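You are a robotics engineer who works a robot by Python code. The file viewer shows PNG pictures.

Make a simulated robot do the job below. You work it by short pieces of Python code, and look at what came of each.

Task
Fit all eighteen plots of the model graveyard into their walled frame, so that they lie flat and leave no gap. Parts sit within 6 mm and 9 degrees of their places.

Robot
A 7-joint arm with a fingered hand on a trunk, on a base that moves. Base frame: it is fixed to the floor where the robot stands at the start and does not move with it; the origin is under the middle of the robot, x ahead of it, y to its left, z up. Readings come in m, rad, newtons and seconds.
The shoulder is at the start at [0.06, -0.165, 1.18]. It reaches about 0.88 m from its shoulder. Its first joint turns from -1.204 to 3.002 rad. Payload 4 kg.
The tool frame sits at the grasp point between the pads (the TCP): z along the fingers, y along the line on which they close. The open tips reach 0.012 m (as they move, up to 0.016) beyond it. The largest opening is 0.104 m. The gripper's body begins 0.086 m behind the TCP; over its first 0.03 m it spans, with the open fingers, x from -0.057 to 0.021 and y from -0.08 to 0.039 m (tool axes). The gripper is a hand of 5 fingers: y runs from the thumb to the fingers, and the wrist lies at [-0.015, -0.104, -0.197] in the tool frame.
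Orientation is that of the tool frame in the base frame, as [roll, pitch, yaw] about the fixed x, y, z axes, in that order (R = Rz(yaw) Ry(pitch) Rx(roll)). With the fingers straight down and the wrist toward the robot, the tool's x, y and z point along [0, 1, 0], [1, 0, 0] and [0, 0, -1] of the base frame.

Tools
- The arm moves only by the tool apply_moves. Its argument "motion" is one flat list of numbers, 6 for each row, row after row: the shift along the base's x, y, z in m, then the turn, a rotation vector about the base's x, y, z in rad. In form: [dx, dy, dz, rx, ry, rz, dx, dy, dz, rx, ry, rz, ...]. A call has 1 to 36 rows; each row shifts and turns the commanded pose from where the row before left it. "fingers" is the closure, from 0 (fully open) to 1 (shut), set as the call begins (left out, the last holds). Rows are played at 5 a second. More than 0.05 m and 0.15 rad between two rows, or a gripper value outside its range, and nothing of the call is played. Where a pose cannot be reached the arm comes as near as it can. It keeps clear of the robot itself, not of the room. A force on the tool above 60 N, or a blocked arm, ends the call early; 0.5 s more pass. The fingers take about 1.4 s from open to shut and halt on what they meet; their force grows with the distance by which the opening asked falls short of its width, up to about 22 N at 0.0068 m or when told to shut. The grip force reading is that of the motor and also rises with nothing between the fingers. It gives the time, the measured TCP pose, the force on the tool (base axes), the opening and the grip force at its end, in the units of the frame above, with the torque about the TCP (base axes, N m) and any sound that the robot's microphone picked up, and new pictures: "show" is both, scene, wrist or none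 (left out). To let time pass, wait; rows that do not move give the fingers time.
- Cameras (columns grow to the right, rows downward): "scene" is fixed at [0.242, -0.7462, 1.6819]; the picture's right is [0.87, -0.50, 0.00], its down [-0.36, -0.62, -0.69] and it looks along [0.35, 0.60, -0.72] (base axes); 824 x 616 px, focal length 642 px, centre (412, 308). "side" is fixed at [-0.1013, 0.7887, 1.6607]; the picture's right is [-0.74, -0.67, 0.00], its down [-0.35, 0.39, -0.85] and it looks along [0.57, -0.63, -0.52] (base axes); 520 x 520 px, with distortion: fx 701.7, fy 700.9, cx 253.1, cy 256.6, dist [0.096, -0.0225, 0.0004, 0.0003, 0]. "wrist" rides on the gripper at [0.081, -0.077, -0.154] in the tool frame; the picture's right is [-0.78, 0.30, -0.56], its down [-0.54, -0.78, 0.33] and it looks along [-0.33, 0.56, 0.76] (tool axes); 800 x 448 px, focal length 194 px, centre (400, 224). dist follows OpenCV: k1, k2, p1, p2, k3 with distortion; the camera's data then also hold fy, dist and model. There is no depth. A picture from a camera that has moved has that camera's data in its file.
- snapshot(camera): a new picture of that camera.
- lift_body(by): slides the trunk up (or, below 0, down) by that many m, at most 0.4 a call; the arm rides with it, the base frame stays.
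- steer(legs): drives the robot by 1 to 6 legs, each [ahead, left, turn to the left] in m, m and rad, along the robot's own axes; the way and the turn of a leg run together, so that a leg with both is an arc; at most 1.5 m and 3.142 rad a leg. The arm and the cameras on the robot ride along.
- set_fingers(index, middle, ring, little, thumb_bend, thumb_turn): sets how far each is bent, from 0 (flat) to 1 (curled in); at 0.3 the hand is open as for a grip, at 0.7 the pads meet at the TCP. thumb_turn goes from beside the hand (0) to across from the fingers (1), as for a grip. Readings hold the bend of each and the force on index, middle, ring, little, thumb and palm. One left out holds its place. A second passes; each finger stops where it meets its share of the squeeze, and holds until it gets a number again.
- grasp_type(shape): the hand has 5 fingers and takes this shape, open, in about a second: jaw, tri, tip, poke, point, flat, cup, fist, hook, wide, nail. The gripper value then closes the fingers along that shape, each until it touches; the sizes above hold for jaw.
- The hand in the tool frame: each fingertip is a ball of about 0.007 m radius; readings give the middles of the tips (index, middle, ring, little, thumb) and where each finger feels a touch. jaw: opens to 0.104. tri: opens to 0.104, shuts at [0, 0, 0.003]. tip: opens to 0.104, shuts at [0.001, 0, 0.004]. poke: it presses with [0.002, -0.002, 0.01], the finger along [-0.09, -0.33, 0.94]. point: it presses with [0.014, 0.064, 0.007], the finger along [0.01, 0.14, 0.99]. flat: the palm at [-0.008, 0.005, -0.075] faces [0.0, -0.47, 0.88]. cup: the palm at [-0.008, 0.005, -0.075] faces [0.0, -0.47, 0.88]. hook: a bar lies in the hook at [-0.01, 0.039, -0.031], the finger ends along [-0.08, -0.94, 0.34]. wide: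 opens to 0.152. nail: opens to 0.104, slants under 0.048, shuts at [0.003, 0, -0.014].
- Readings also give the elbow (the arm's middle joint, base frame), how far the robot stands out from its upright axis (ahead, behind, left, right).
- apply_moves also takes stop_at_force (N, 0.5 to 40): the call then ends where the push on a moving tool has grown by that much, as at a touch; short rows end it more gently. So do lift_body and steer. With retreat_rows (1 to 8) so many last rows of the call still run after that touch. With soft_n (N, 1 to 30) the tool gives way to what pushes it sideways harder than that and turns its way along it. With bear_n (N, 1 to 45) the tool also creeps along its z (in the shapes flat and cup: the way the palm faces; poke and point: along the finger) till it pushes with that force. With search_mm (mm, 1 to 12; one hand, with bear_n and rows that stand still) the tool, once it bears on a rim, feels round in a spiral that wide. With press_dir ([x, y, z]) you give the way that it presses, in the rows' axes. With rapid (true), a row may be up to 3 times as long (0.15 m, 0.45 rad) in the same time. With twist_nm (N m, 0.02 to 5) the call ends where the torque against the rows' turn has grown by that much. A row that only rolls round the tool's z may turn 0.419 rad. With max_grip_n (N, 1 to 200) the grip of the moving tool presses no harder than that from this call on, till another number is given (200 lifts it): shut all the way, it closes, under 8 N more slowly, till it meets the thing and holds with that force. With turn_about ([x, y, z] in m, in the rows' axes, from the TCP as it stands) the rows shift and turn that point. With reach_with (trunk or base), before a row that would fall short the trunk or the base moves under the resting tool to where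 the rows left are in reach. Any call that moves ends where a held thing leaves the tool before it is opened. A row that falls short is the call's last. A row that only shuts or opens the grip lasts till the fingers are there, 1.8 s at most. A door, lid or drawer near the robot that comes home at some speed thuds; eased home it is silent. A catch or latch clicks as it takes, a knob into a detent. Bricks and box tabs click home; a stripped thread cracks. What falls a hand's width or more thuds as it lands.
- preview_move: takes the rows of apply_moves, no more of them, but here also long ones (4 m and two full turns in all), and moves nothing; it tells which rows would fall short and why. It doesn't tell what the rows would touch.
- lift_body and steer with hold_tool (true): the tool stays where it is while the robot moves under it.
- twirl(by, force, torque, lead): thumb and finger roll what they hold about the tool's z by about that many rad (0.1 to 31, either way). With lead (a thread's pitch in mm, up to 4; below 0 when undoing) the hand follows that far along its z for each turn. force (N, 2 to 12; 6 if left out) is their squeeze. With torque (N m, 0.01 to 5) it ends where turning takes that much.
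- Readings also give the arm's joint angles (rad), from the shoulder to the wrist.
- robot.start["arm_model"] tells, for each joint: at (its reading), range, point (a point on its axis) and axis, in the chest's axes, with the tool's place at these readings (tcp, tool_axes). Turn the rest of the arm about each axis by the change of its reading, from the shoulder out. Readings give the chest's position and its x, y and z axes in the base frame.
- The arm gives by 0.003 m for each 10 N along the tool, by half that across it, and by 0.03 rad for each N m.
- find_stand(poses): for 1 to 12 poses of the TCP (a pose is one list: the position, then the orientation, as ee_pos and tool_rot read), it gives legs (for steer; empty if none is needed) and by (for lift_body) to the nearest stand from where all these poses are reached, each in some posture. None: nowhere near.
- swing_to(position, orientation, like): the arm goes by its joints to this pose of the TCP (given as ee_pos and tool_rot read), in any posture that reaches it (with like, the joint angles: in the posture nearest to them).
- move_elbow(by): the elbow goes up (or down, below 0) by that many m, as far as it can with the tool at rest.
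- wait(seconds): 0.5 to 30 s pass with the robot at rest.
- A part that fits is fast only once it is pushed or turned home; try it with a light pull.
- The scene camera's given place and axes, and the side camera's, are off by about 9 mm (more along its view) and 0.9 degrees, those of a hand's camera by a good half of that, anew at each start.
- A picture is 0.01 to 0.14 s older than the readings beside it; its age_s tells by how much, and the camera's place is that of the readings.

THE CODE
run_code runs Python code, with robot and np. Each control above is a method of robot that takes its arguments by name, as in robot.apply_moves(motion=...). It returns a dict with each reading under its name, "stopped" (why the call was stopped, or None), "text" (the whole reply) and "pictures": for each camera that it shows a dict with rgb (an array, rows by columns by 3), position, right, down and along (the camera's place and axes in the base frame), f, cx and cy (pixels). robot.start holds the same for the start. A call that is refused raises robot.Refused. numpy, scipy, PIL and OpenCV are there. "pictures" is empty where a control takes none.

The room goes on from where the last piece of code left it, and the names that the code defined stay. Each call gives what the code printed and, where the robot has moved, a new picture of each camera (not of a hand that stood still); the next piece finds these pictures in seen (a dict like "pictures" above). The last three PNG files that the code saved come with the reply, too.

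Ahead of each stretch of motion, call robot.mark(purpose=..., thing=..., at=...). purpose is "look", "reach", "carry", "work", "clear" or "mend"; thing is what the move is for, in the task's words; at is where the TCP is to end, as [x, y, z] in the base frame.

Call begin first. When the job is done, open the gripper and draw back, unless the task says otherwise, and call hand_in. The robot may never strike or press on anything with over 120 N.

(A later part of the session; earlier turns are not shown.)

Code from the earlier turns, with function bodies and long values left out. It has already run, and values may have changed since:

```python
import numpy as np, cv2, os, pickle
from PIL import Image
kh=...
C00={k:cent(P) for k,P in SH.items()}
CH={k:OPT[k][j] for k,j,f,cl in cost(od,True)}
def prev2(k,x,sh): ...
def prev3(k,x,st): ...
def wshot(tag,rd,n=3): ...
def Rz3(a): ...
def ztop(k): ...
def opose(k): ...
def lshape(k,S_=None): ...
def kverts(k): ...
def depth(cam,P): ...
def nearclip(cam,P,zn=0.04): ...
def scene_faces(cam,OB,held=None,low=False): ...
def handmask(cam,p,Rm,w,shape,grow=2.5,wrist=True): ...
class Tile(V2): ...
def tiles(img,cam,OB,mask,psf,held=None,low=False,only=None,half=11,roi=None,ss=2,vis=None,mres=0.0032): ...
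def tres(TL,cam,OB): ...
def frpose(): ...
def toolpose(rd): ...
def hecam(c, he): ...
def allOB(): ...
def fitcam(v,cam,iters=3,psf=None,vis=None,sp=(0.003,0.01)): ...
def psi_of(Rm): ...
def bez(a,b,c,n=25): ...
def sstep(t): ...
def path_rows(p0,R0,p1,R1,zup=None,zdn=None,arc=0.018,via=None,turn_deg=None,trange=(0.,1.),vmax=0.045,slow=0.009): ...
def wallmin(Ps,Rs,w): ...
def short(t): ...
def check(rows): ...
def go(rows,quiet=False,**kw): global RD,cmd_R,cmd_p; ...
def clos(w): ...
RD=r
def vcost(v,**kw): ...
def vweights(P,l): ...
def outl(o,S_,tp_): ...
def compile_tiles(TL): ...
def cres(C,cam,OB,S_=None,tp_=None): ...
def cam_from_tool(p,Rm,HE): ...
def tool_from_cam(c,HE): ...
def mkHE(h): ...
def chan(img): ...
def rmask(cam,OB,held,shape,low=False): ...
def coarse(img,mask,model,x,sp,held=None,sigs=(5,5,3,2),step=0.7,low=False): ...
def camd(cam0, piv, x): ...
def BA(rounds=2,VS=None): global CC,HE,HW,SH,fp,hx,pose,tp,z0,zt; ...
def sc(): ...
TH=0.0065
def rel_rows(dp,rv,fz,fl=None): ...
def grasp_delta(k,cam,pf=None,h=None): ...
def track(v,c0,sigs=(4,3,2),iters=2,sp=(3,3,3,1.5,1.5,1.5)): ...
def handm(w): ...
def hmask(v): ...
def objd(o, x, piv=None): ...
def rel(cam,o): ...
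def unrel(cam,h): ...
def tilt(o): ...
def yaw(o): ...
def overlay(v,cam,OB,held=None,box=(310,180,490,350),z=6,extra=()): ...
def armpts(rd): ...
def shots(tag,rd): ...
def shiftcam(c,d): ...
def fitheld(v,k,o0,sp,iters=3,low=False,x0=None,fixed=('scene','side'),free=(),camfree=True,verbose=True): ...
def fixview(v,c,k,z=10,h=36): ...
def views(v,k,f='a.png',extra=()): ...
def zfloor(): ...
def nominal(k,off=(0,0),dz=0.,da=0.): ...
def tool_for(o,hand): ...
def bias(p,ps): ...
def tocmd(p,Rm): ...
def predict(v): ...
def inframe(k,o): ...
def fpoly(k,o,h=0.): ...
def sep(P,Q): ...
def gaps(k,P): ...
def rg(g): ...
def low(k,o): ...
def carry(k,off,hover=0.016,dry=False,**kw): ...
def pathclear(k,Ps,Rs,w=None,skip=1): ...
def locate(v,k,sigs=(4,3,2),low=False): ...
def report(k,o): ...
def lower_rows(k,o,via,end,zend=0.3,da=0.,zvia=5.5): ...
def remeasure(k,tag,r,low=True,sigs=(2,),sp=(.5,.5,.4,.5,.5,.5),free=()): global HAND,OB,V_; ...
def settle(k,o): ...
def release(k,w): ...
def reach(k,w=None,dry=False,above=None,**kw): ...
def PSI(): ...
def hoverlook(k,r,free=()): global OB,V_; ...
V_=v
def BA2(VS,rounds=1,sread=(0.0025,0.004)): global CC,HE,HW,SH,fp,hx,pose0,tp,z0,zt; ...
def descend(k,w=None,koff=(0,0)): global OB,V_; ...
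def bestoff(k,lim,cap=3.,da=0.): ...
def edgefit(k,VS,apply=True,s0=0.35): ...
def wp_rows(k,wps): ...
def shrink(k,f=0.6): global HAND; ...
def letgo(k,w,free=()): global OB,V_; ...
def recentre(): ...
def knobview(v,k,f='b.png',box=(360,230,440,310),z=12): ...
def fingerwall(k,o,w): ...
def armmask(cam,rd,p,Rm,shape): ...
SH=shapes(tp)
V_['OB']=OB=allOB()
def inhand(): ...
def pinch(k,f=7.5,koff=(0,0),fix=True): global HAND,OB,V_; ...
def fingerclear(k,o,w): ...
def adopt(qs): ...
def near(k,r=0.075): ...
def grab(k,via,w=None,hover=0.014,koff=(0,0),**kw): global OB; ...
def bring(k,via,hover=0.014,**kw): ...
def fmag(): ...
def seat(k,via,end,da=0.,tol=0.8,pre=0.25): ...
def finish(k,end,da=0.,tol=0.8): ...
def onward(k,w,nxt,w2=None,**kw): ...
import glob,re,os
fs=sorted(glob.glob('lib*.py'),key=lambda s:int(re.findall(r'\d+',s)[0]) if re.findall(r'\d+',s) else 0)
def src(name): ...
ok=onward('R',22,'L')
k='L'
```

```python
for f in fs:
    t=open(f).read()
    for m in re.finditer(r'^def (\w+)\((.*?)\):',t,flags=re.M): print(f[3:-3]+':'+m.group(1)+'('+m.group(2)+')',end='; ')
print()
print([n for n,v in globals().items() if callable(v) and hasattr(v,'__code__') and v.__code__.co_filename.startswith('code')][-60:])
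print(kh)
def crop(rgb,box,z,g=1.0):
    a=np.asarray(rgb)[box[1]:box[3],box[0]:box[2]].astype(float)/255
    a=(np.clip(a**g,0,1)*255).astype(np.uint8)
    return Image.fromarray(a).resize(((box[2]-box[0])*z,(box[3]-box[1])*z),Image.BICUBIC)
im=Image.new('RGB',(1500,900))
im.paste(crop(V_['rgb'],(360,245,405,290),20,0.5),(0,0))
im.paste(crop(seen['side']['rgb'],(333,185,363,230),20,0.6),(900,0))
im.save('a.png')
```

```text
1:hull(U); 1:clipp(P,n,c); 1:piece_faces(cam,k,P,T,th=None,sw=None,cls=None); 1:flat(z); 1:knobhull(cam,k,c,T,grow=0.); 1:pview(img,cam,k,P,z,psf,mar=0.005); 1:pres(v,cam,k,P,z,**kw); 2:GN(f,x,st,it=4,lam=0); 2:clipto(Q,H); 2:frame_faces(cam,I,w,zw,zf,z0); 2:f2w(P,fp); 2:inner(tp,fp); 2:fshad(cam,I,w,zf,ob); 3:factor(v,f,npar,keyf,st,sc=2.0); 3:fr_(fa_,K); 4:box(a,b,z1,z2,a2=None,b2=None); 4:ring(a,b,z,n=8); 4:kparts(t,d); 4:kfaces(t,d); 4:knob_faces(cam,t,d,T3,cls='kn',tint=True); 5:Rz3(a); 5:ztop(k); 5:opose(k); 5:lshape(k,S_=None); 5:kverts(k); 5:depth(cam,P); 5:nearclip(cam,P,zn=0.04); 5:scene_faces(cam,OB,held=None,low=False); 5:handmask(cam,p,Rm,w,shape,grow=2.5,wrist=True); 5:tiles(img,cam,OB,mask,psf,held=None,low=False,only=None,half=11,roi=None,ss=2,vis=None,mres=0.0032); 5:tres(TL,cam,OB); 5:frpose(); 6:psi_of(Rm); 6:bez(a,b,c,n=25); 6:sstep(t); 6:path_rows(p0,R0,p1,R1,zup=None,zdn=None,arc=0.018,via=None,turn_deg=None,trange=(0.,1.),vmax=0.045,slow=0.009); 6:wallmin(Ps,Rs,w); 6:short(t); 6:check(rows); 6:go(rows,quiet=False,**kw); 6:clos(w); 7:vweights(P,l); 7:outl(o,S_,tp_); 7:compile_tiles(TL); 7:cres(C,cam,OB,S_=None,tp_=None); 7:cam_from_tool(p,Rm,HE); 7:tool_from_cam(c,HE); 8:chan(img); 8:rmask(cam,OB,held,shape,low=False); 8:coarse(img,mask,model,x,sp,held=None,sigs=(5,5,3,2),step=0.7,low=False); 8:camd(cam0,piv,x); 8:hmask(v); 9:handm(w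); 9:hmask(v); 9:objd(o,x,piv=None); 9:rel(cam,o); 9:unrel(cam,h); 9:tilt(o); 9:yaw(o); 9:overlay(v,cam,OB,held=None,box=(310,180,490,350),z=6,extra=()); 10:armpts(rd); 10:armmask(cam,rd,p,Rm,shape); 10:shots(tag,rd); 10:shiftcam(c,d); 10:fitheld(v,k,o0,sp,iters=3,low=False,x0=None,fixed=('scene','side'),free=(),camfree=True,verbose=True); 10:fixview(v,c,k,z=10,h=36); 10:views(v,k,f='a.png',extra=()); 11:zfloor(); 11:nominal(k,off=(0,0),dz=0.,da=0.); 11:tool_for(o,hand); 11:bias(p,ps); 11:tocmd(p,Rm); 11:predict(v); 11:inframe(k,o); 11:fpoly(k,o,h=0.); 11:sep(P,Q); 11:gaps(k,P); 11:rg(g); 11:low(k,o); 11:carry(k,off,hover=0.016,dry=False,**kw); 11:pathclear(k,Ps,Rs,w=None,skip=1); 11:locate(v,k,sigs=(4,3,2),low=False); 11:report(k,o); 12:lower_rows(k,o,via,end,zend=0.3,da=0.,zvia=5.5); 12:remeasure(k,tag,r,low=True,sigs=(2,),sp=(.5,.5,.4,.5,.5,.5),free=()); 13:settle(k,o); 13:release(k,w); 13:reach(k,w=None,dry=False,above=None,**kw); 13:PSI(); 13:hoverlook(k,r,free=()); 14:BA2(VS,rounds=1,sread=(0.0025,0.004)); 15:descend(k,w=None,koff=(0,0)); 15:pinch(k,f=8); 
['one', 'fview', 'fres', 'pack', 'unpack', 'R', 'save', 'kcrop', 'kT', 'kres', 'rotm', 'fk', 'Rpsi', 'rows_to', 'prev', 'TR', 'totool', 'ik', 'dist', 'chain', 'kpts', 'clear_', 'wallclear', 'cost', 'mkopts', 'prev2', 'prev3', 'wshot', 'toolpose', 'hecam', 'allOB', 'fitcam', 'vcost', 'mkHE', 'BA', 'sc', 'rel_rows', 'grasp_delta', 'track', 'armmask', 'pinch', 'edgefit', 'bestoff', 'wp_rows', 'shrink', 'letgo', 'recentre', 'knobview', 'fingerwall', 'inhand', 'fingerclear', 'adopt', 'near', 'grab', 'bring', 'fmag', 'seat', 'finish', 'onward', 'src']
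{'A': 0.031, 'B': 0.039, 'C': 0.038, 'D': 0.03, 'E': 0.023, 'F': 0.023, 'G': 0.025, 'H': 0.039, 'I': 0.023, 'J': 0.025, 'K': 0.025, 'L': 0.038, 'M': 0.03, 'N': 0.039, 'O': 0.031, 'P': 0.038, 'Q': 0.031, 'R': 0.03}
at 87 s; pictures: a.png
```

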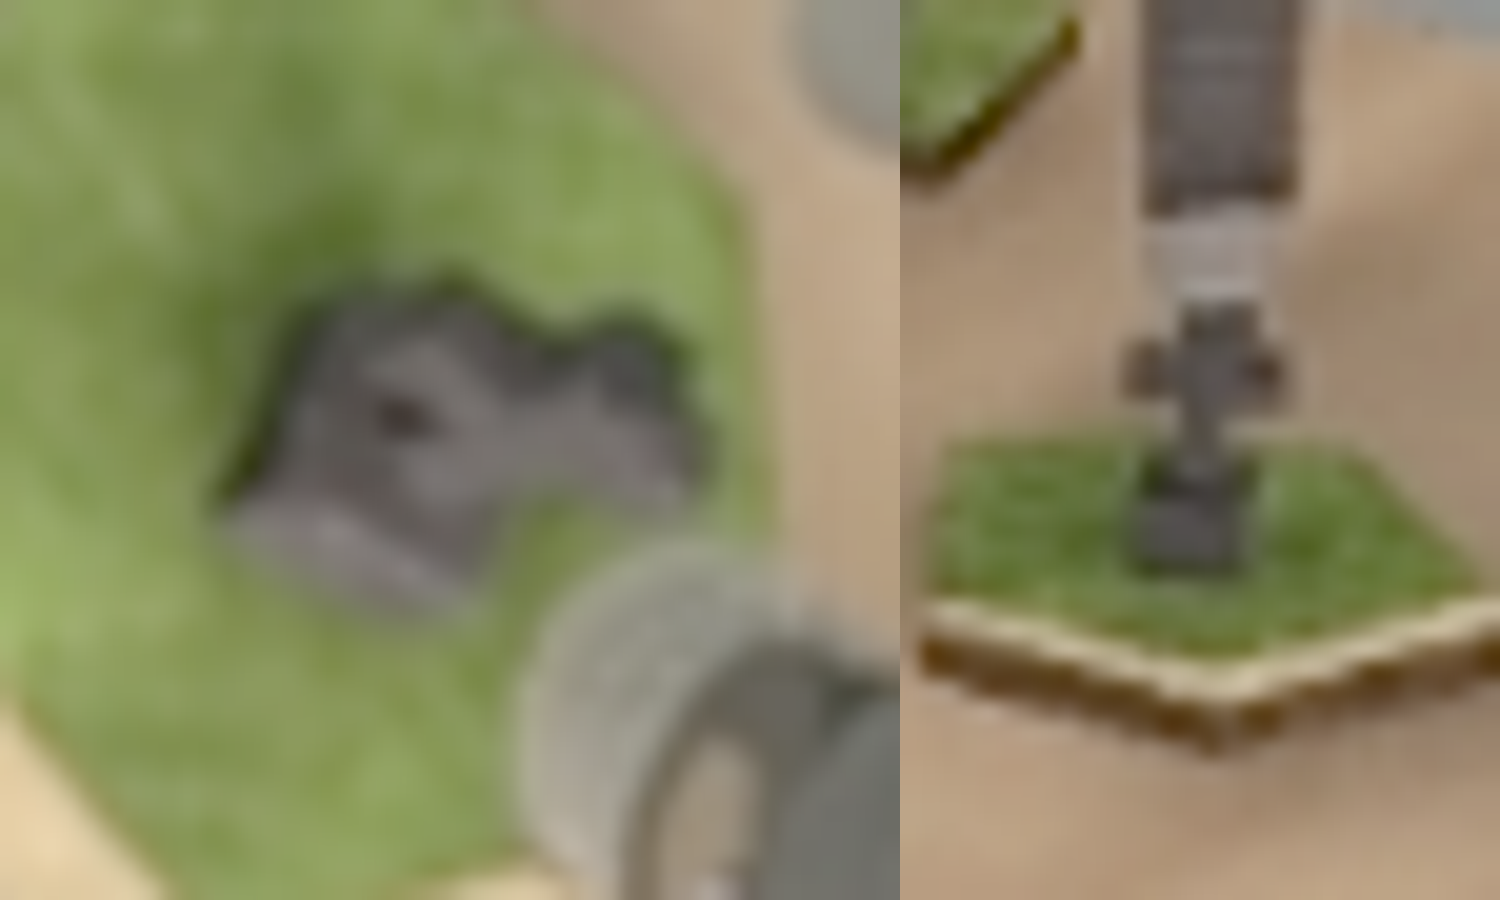

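```python
CH['L']['h']=26
o=grab('L',(-1.0,-3.5),hover=0.013)
```

```text
t88.5 p[ 0.7255 -0.4369  0.8903] psi-58.3 err[ 0.3  0.2 -0.1] [3. 3. 1.] F[-0.3, 0.8, -0.2] w22.3 g0.0 ff0.0,0.0,0.0,0.0 elb[ 0.39 -0.51  1.19] q[ 0.84  1.42 -1.19  1.82  0.71 -1.36  1.8 ] {"joints allow a turn about the tool's z of": [1.745, -1.047]}
L down fit 1.38 5.7 59 vision-reading [-1.5 -1.7 -0.2] [ 4. -0. -3.] vision-cmd [-1.2 -1.5 -0.3]
left to go, tool axes [-0.3 -1.5  0.9] [-3.  3.  5.]
L edges [-0.11  0.08 -0.19  0.   -0.   -0.05] pose [ 0.05  0.03 -0.08]
t90.2 p[ 0.7231 -0.4362  0.8905] psi-58.4 err[-1.1 -0.3  0.9] [-1.  6. -4.] F[0.2, 0.6, 0.4] w2.0 g7.5 ff7.0,0.0,0.0,6.9 elb[ 0.39 -0.51  1.19] q[ 0.84  1.42 -1.19  1.82  0.7  -1.37  1.81] {'mean force': [0.01, -0.01, -0.06], 'touch': [[0.0016, 0.0002, 0.004], None, None, None, [0.001, -0.0043, 0.0022]], "joints allow a turn about the tool's z of": [1.745, -1.047]}
L shut fit 1.7 6.9 51 vision-reading [-0.7 -1.4 -1.3] [ 5. -3. -1.] vision-cmd [-1.8 -1.7 -0.4]
L shut held d [-1.47  3.24  0.21  0.17  0.09  2.24] sd [0.08 0.11 0.17 0.2  0.19 0.09] cam [ 0.6  0.4  0.1 -0.6  0.5  0.1] {'held': (10, 10, 0.5), 'rest': (0, 51, 1.4), 'scene': (7, 17, 0.5), 'side': (6, 11, 0.6)} {}
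tilt [ 0.2 -0.3] lowest corner over table 0.61 in hand [ 0.8 -3.5 28.2] [0.0019, 0.0049, 0.0037] [0.0002, -0.0109, 0.0014]
15 rows; wall 105 clear (16.7, 'R') 
t93.8 p[ 0.6484 -0.0354  0.9125] psi0.2 err[-2.1 -1.4 -0.3] [-0.  7.  2.] F[-0.7, 0.4, 0.4] w1.7 g7.2 ff7.0,0.2,0.0,6.8 elb[ 0.53 -0.37  1.1 ] q[ 1.01  0.77 -1.38  2.23  0.48 -1.65  1.54] {'touch': [[0.0008, 0.0017, 0.0041], None, None, None, [0.0003, -0.005, 0.0027]], "joints allow a turn about the tool's z of": [1.396, -4.363]}
L over fit 1.11 6.0 83 vision-reading [0.4 0.4 0.4] [ 0.  2. -1.] vision-cmd [-1.6 -1.   0.1]
L over held d [-1.06 -0.34  0.49 -1.25  0.98  0.86] sd [0.15 0.17 0.46 0.37 0.29 0.15] cam [ 0.  0. -0.  0.  0.  0.] {'held': (11, 11, 1.1), 'rest': (0, 83, 1.0), 'scene': (0, 4, 0.4), 'side': (9, 19, 0.6)} {'D': [0.2, -0.3, 0.1], 'M': [0.4, -0.0, -0.1], 'R': [0.2, -0.1, 0.2]}
L off [-4.31 -5.11] 1.62 tilt [2.3 2.4] low 11.09 gaps {'w4': 5.6, 'M': 5.1, 'R': -1.5}
[ 0.4 -4.5 27.7] {'D': (array([0.79, 0.55]), -0.12), 'M': (array([0.89, 1.3 ]), 0.02), 'R': (array([-0.17,  0.14]), 0.13)}
at 94 s; pictures: scene, wrist, side, c.png, a.png, b.png
```

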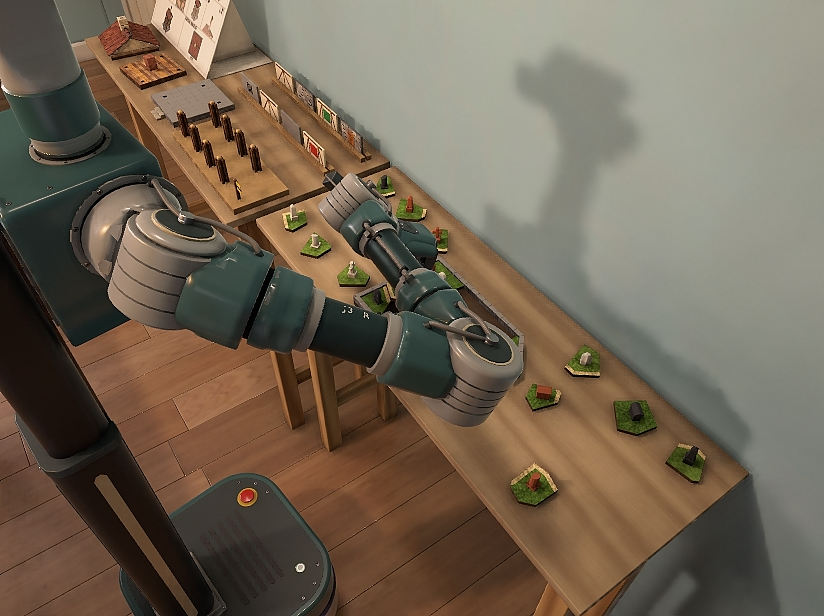

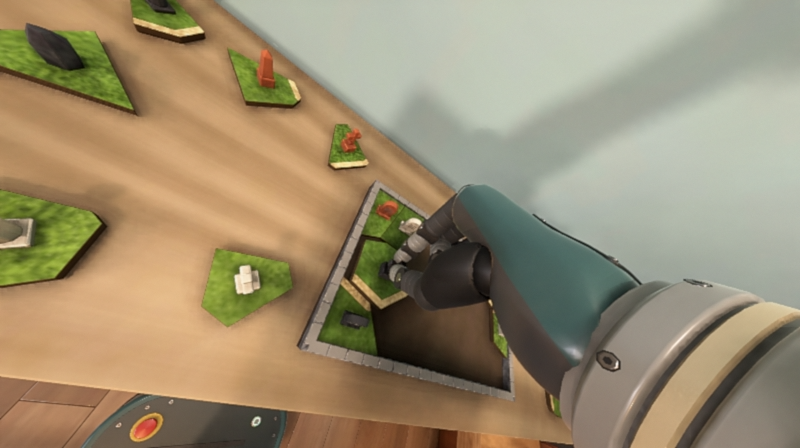

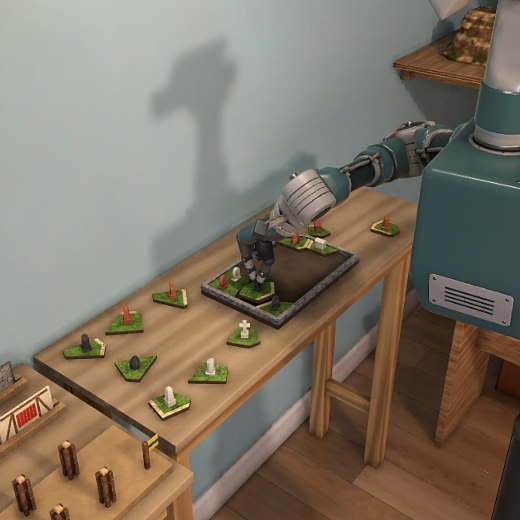

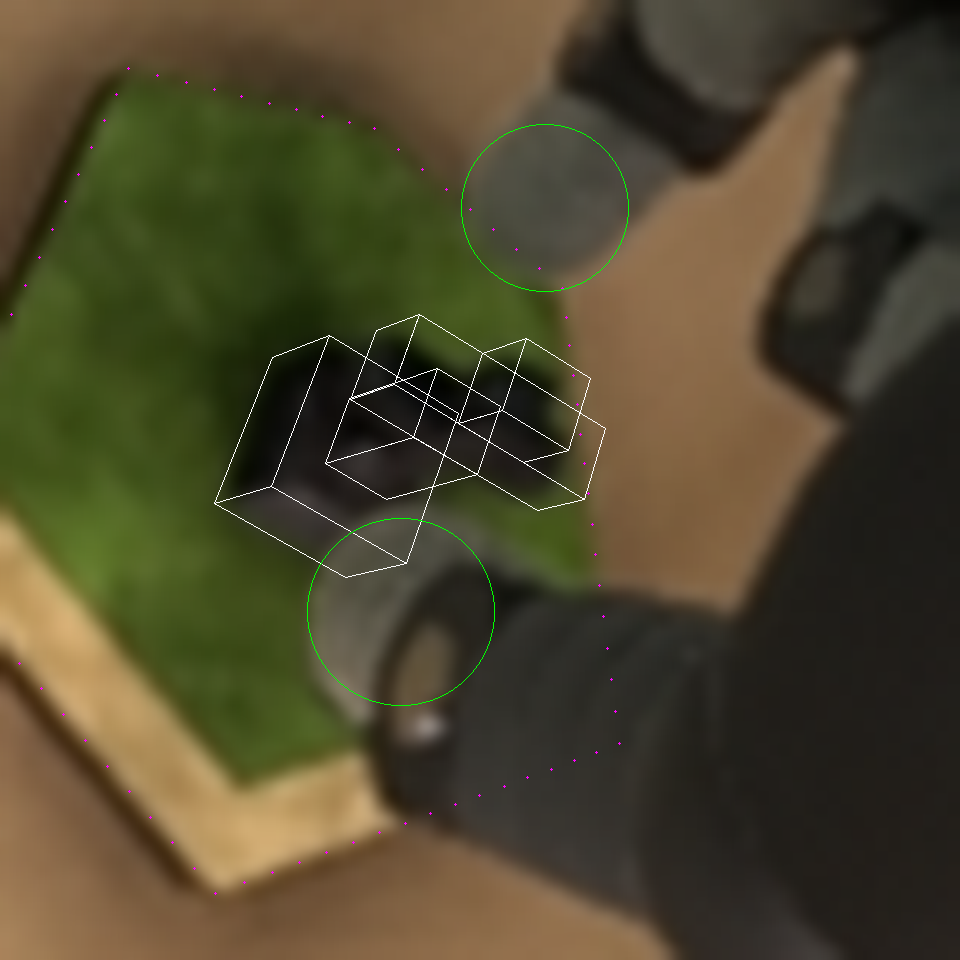

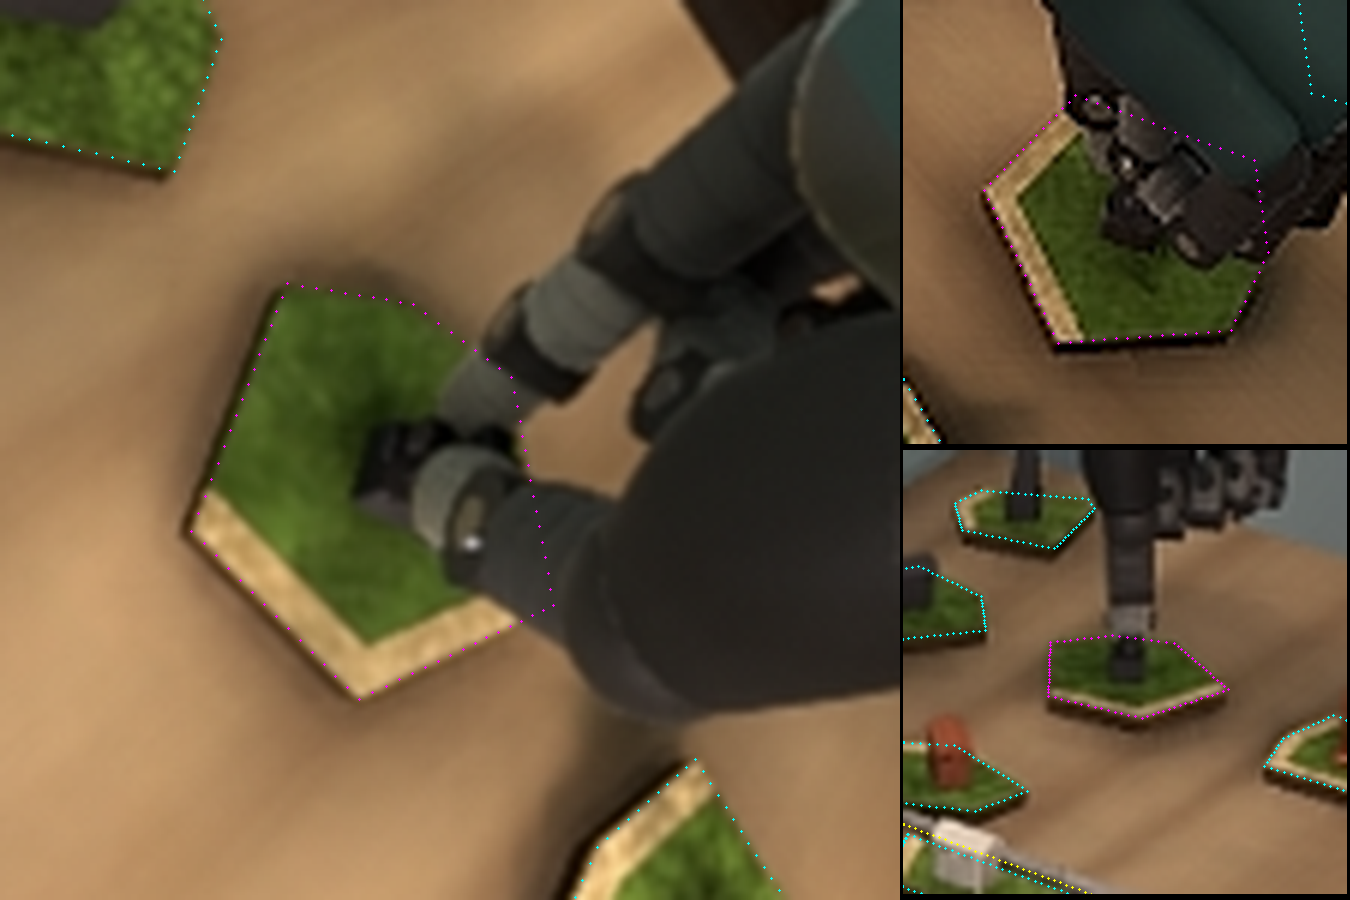

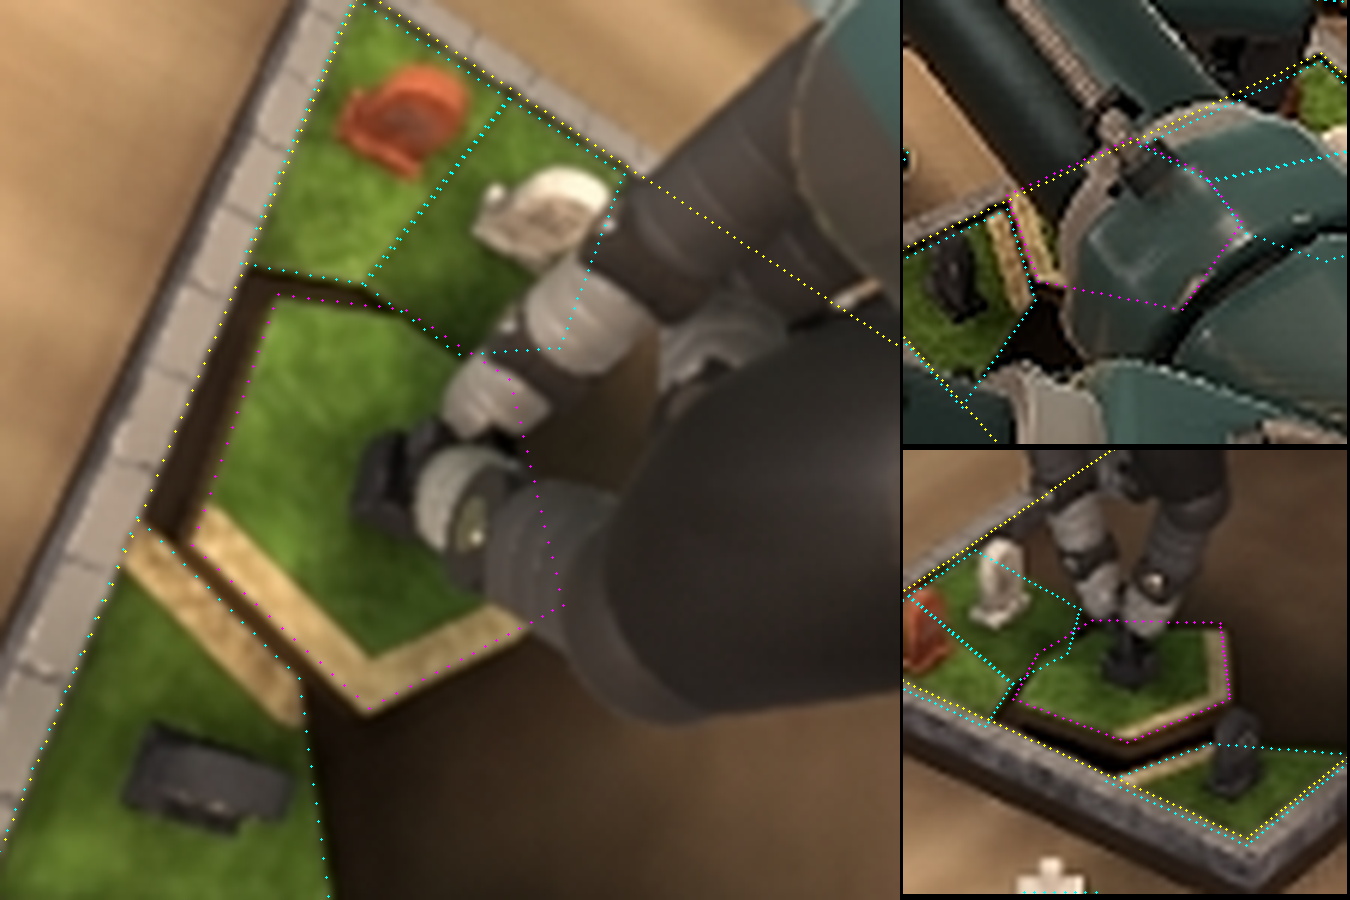

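```python
def over(k,via,z=8.3,da=0.,sp=(.5,.5,.5,.6,.6,.6)):
    nr=near(k); shrink(k,0.8); l0=low(k,OB[k]); o0=inframe(k,OB[k])[0]; via=np.array(via,float)
    r=go(wp_rows(k,[(via+(o0-via)*0.35,max(z,(l0+z)/2),da),(via,z,da)])); o=remeasure(k,'above',r,low=False,sp=sp,free=nr); adopt(nr); views(V_,k); print({q:inframe(q,opose(q)) for q in nr}); return o
o=over('L',(-0.7,-3.0))
```

```text
t94.7 p[ 0.6528 -0.0315  0.9073] psi-1.6 err[-0.2  1.1 -0.7] [-5.  5.  0.] F[-0.8, 1.1, 0.2] w1.7 g6.9 ff6.9,0.1,0.0,6.8 elb[ 0.53 -0.37  1.1 ] q[ 1.    0.77 -1.4   2.23  0.42 -1.64  1.6 ] {'touch': [[0.0008, 0.0015, 0.0036], None, None, None, [0.0011, -0.0054, 0.0026]], "joints allow a turn about the tool's z of": [1.222, -4.538]}
L above fit 1.04 5.6 77 vision-reading [-0.3 -0.4  0.7] [-1.  3. -0.] vision-cmd [-0.5  0.7 -0. ]
L above held d [-0.56 -0.02 -0.53 -0.08  1.34 -1.34] sd [0.14 0.16 0.35 0.26 0.24 0.19] cam [ 0. -0.  0.  0.  0.  0.] {'held': (11, 11, 1.2), 'rest': (0, 77, 1.1), 'scene': (0, 4, 0.4), 'side': (9, 20, 0.5)} {'D': [0.4, -0.2, 0.1], 'M': [0.2, -0.0, -0.1], 'R': [0.1, -0.0, 0.1]}
L off [-0.02 -1.48] -2.68 tilt [2.6 0.5] low 6.15 gaps {'w4': 1.4, 'D': 2.2, 'M': 1.6, 'R': 0.9}
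{'D': (array([1.21, 0.32]), 0.01), 'M': (array([1.09, 1.23]), -0.19), 'R': (array([-0.12,  0.1 ]), 0.24)}
at 95 s; pictures: scene, wrist, side, a.png
```

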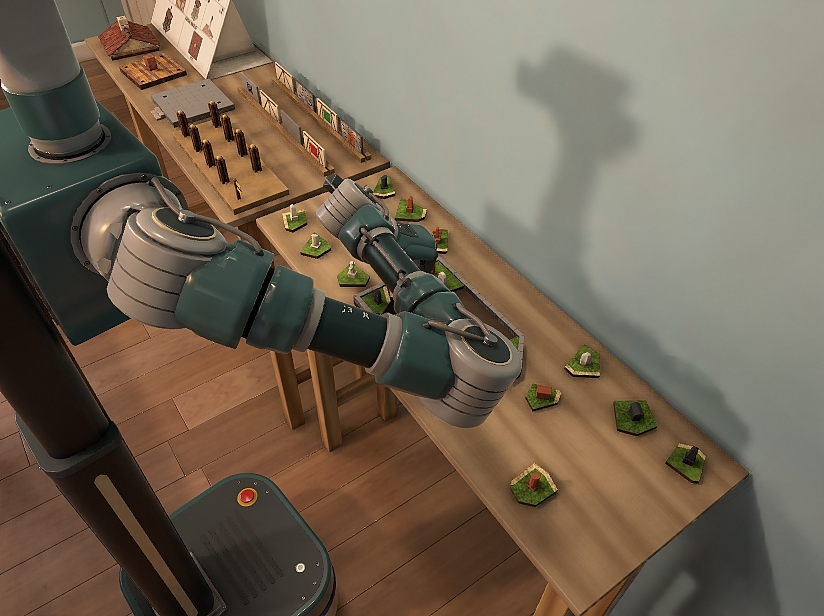

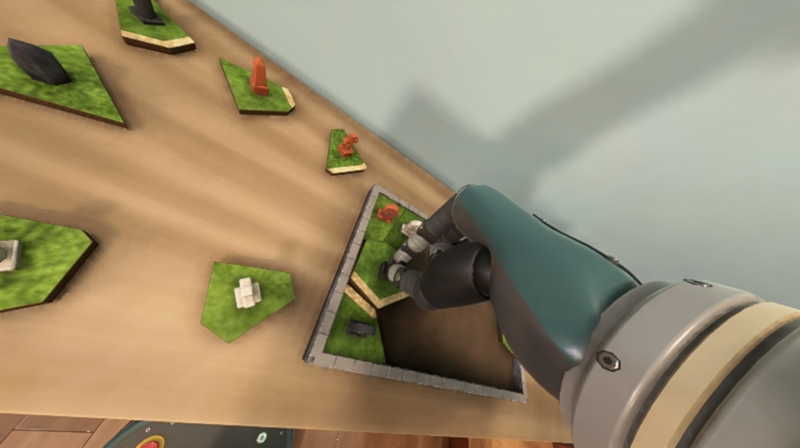

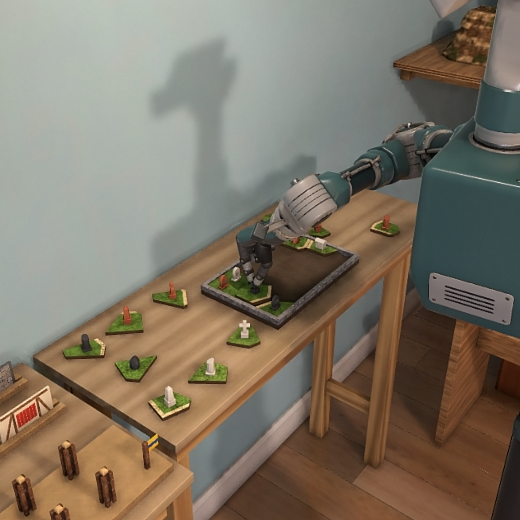

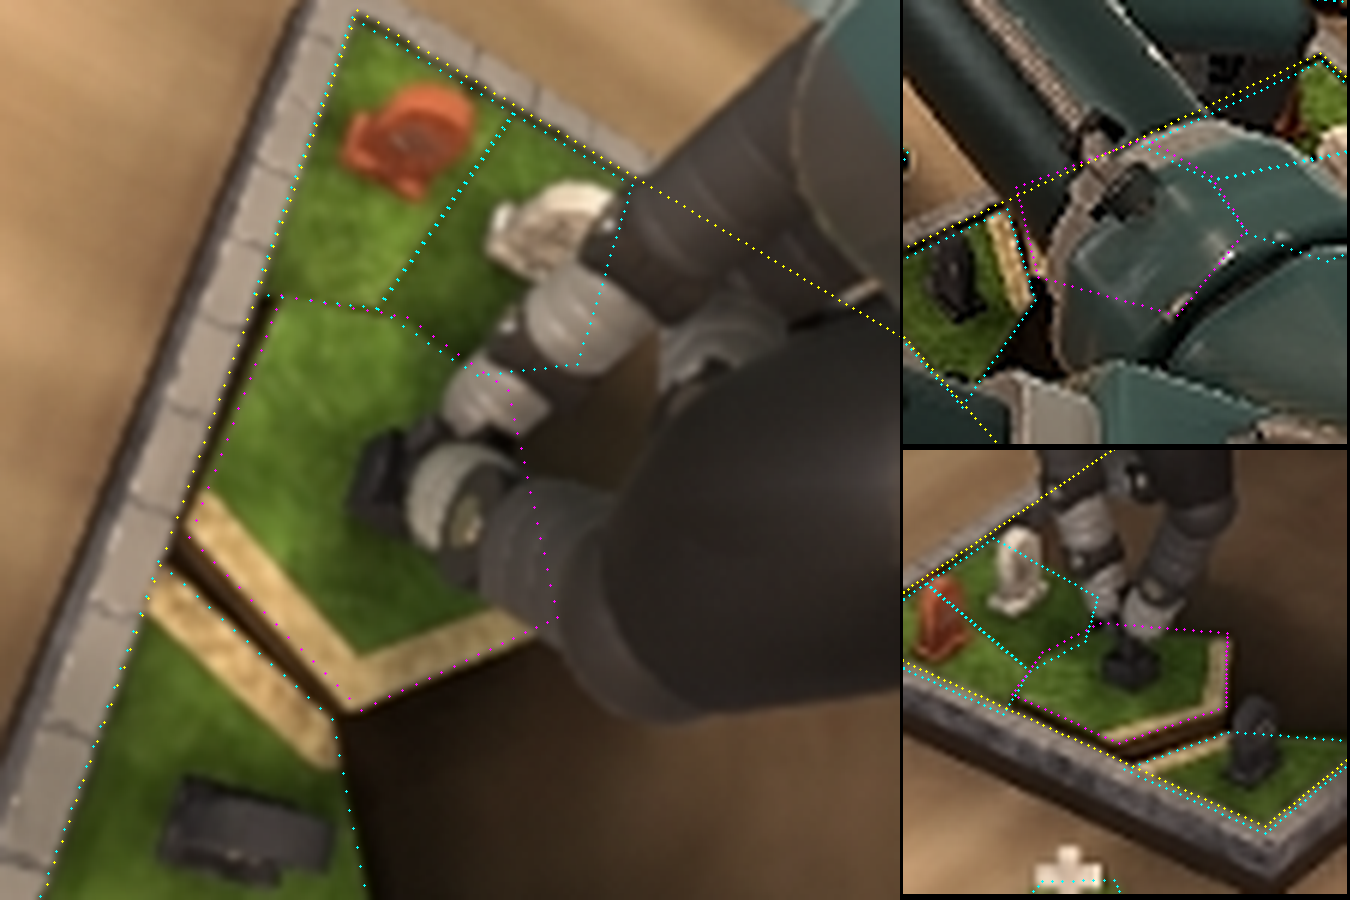

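```python
print(seat('L',(0.0,-1.7),(0.2,0.5),pre=0.4))
```

```text
gaps via {'w4': 2.6, 'D': 3.1, 'M': 1.9, 'R': 1.9} end {'w4': 0.4, 'D': 2.2, 'M': 2.0, 'R': 1.3} fingers {'D': 34.8, 'M': 34.7, 'R': 27.2} 30.7
t96.2 p[ 0.6523 -0.0313  0.9019] psi1.2 err[0.2 0.2 0. ] [-0. -2.  3.] F[0.9, -0.9, 3.4] w0.8 g7.7 ff8.1,0.0,0.0,7.3 elb[ 0.52 -0.37  1.09] q[ 0.97  0.79 -1.43  2.24  0.34 -1.58  1.58] {'touch': [[0.001, 0.0013, 0.0036], None, None, None, [0.001, -0.005, 0.0028]], "joints allow a turn about the tool's z of": [1.396, -4.538]}
L low fit 1.01 5.8 84 vision-reading [-0.8  0.4 -0.4] [-2.  4.  1.] vision-cmd [-0.5  0.6 -0.4]
L low held d [ 0.29 -0.81 -0.13  0.03  0.4  -0.48] sd [0.11 0.13 0.24 0.25 0.16 0.11] cam [ 0.   0.  -0.2  0.1  0.   0. ] {'held': (11, 11, 0.7), 'rest': (0, 84, 1.0), 'scene': (0, 4, 0.3), 'side': (7, 18, 0.5)} {'D': [-0.2, 0.1, -0.0], 'M': [-0.1, 0.0, -0.0], 'R': [0.2, 0.0, -0.2]}
L off [ 0.47 -1.19] -0.67 tilt [ 0.4 -0.3] low 0.61 gaps {'w4': 1.8, 'D': 2.3, 'M': 1.5, 'R': 1.9}
CHECK
False
at 96 s; pictures: scene, wrist, side, a.png
```

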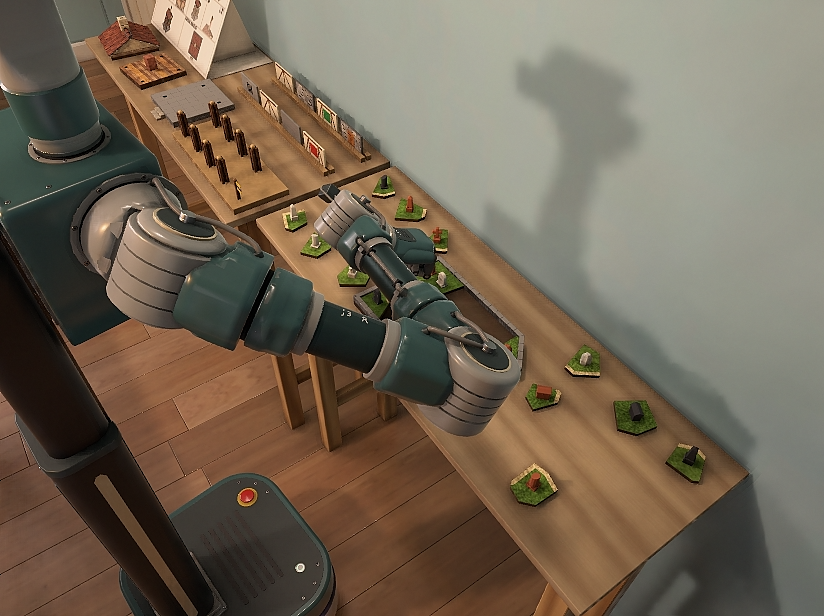

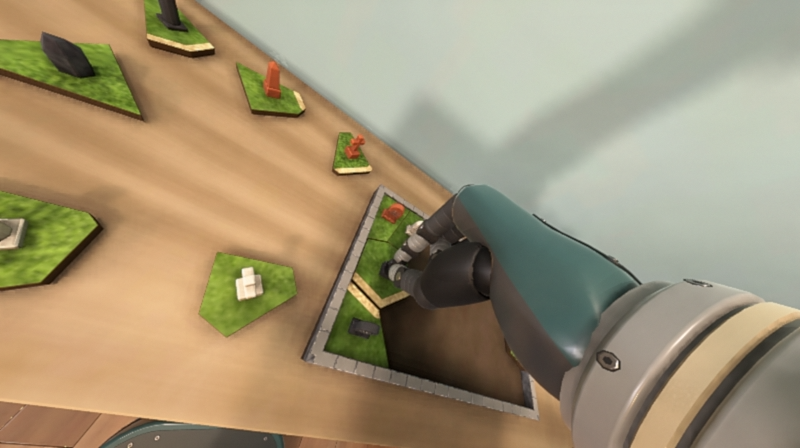

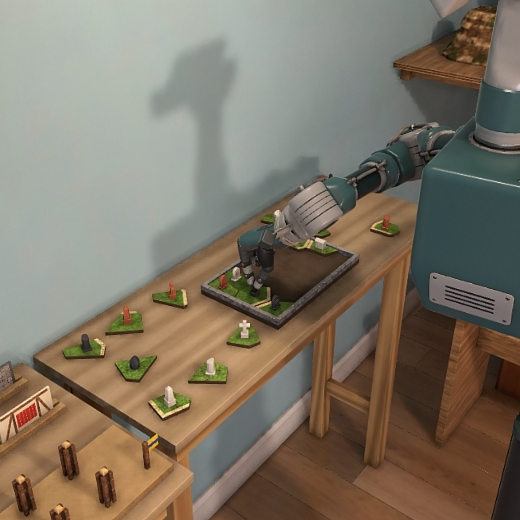

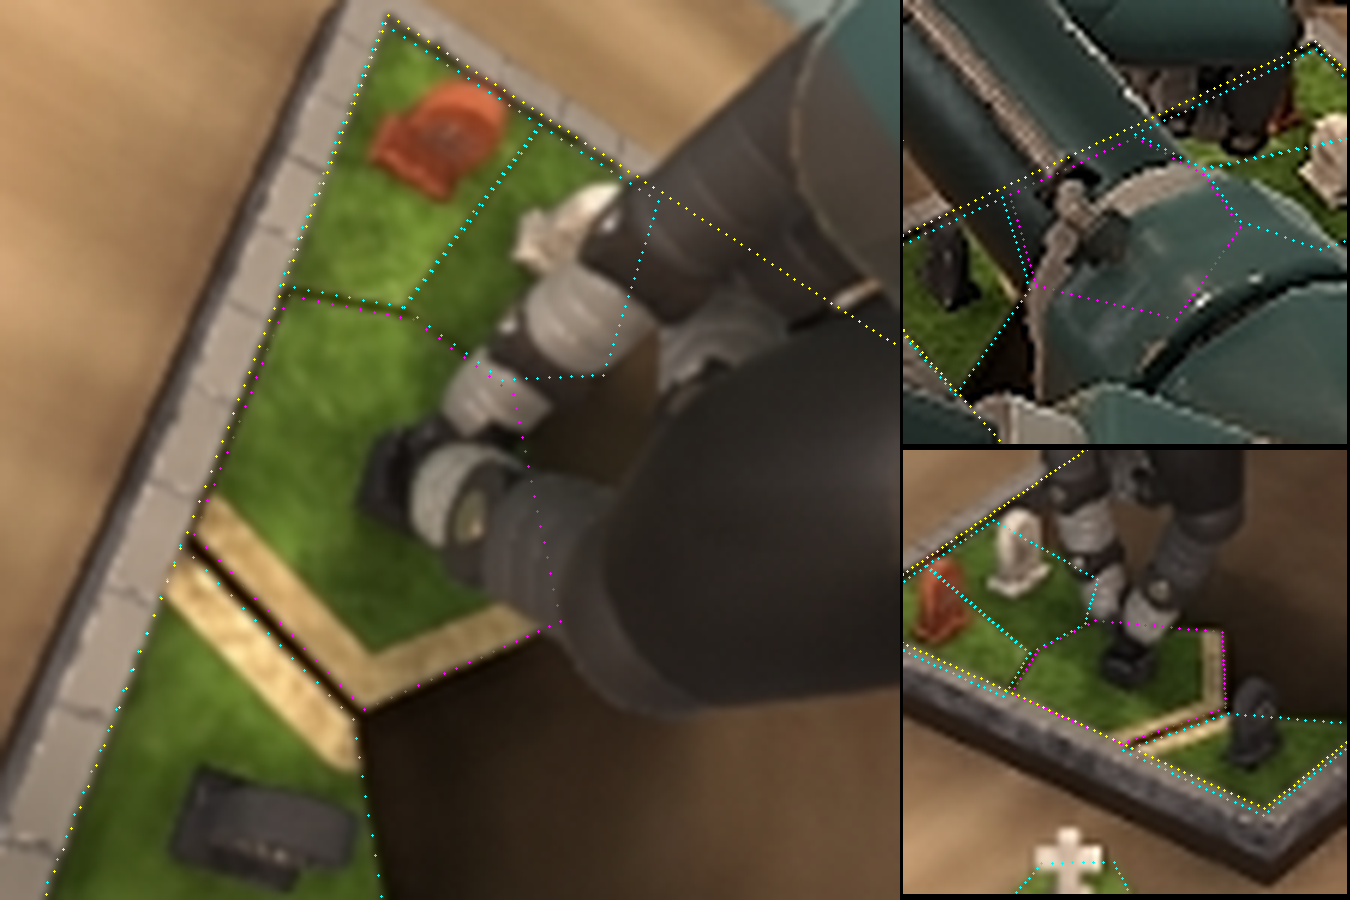

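```python
def finish(k,end,da=0.,tol=0.8):
    nr=near(k); shrink(k,0.5); l=low(k,OB[k]); zc=(OB[k][1][2]-TH-zfloor())*1e3; fz=RD['contact_force'][2]
    if fz>2 and zc<1.8: zl,ze=zc+0.3*fz+0.3,zc+0.3*fz-0.6      # it already bears on the floor
    else: zl,ze=max(0.8,min(l,1.2)),0.0
    r=go(wp_rows(k,[(end,zl,da),(end,ze,da)])); o=remeasure(k,'set',r,sigs=None,sp=(.4,.4,.3,.4,.4,.5),free=nr); adopt(nr); views(V_,k)
    return np.abs(inframe(k,o)[0]-end).max()<tol and low(k,o)<1.0
print(finish('L',(0.2,0.7)))
```

```text
t96.7 p[ 0.6506 -0.0299  0.9017] psi1.8 err[-0.9 -0.3 -0.6] [2. 3. 1.] F[0.0, -2.1, 2.5] w0.8 g7.7 ff7.3,0.0,0.0,7.8 elb[ 0.53 -0.37  1.09] q[ 0.97  0.78 -1.43  2.24  0.34 -1.57  1.57] {'touch': [[0.0009, -0.0002, 0.0042], None, None, None, [0.0009, -0.005, 0.0033]], "joints allow a turn about the tool's z of": [1.396, -4.538]}
L set fit 1.57 7.5 83 vision-reading [-0.1  0.5 -0.1] [-2.  1.  2.] vision-cmd [-1.   0.2 -0.7]
L set held d [ 0.71 -0.38 -0.04  0.26  0.04 -0.04] sd [0.11 0.13 0.22 0.26 0.17 0.12] cam [ 0.8  0.1  0.1  0.1  0.1 -0.1] {'held': (11, 11, 0.9), 'rest': (0, 83, 1.6), 'scene': (0, 4, 0.3), 'side': (7, 18, 0.5)} {'D': [-0.2, -0.1, 0.1], 'M': [-0.0, -0.1, -0.1], 'R': [0.1, 0.3, 0.2]}
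L off [ 0.28 -0.11] -0.12 tilt [ 0.2 -0.6] low 0.66 gaps {'w4': 0.8, 'D': 2.1, 'M': 1.8, 'R': 1.4}
False
at 97 s; pictures: scene, wrist, side, a.png
```

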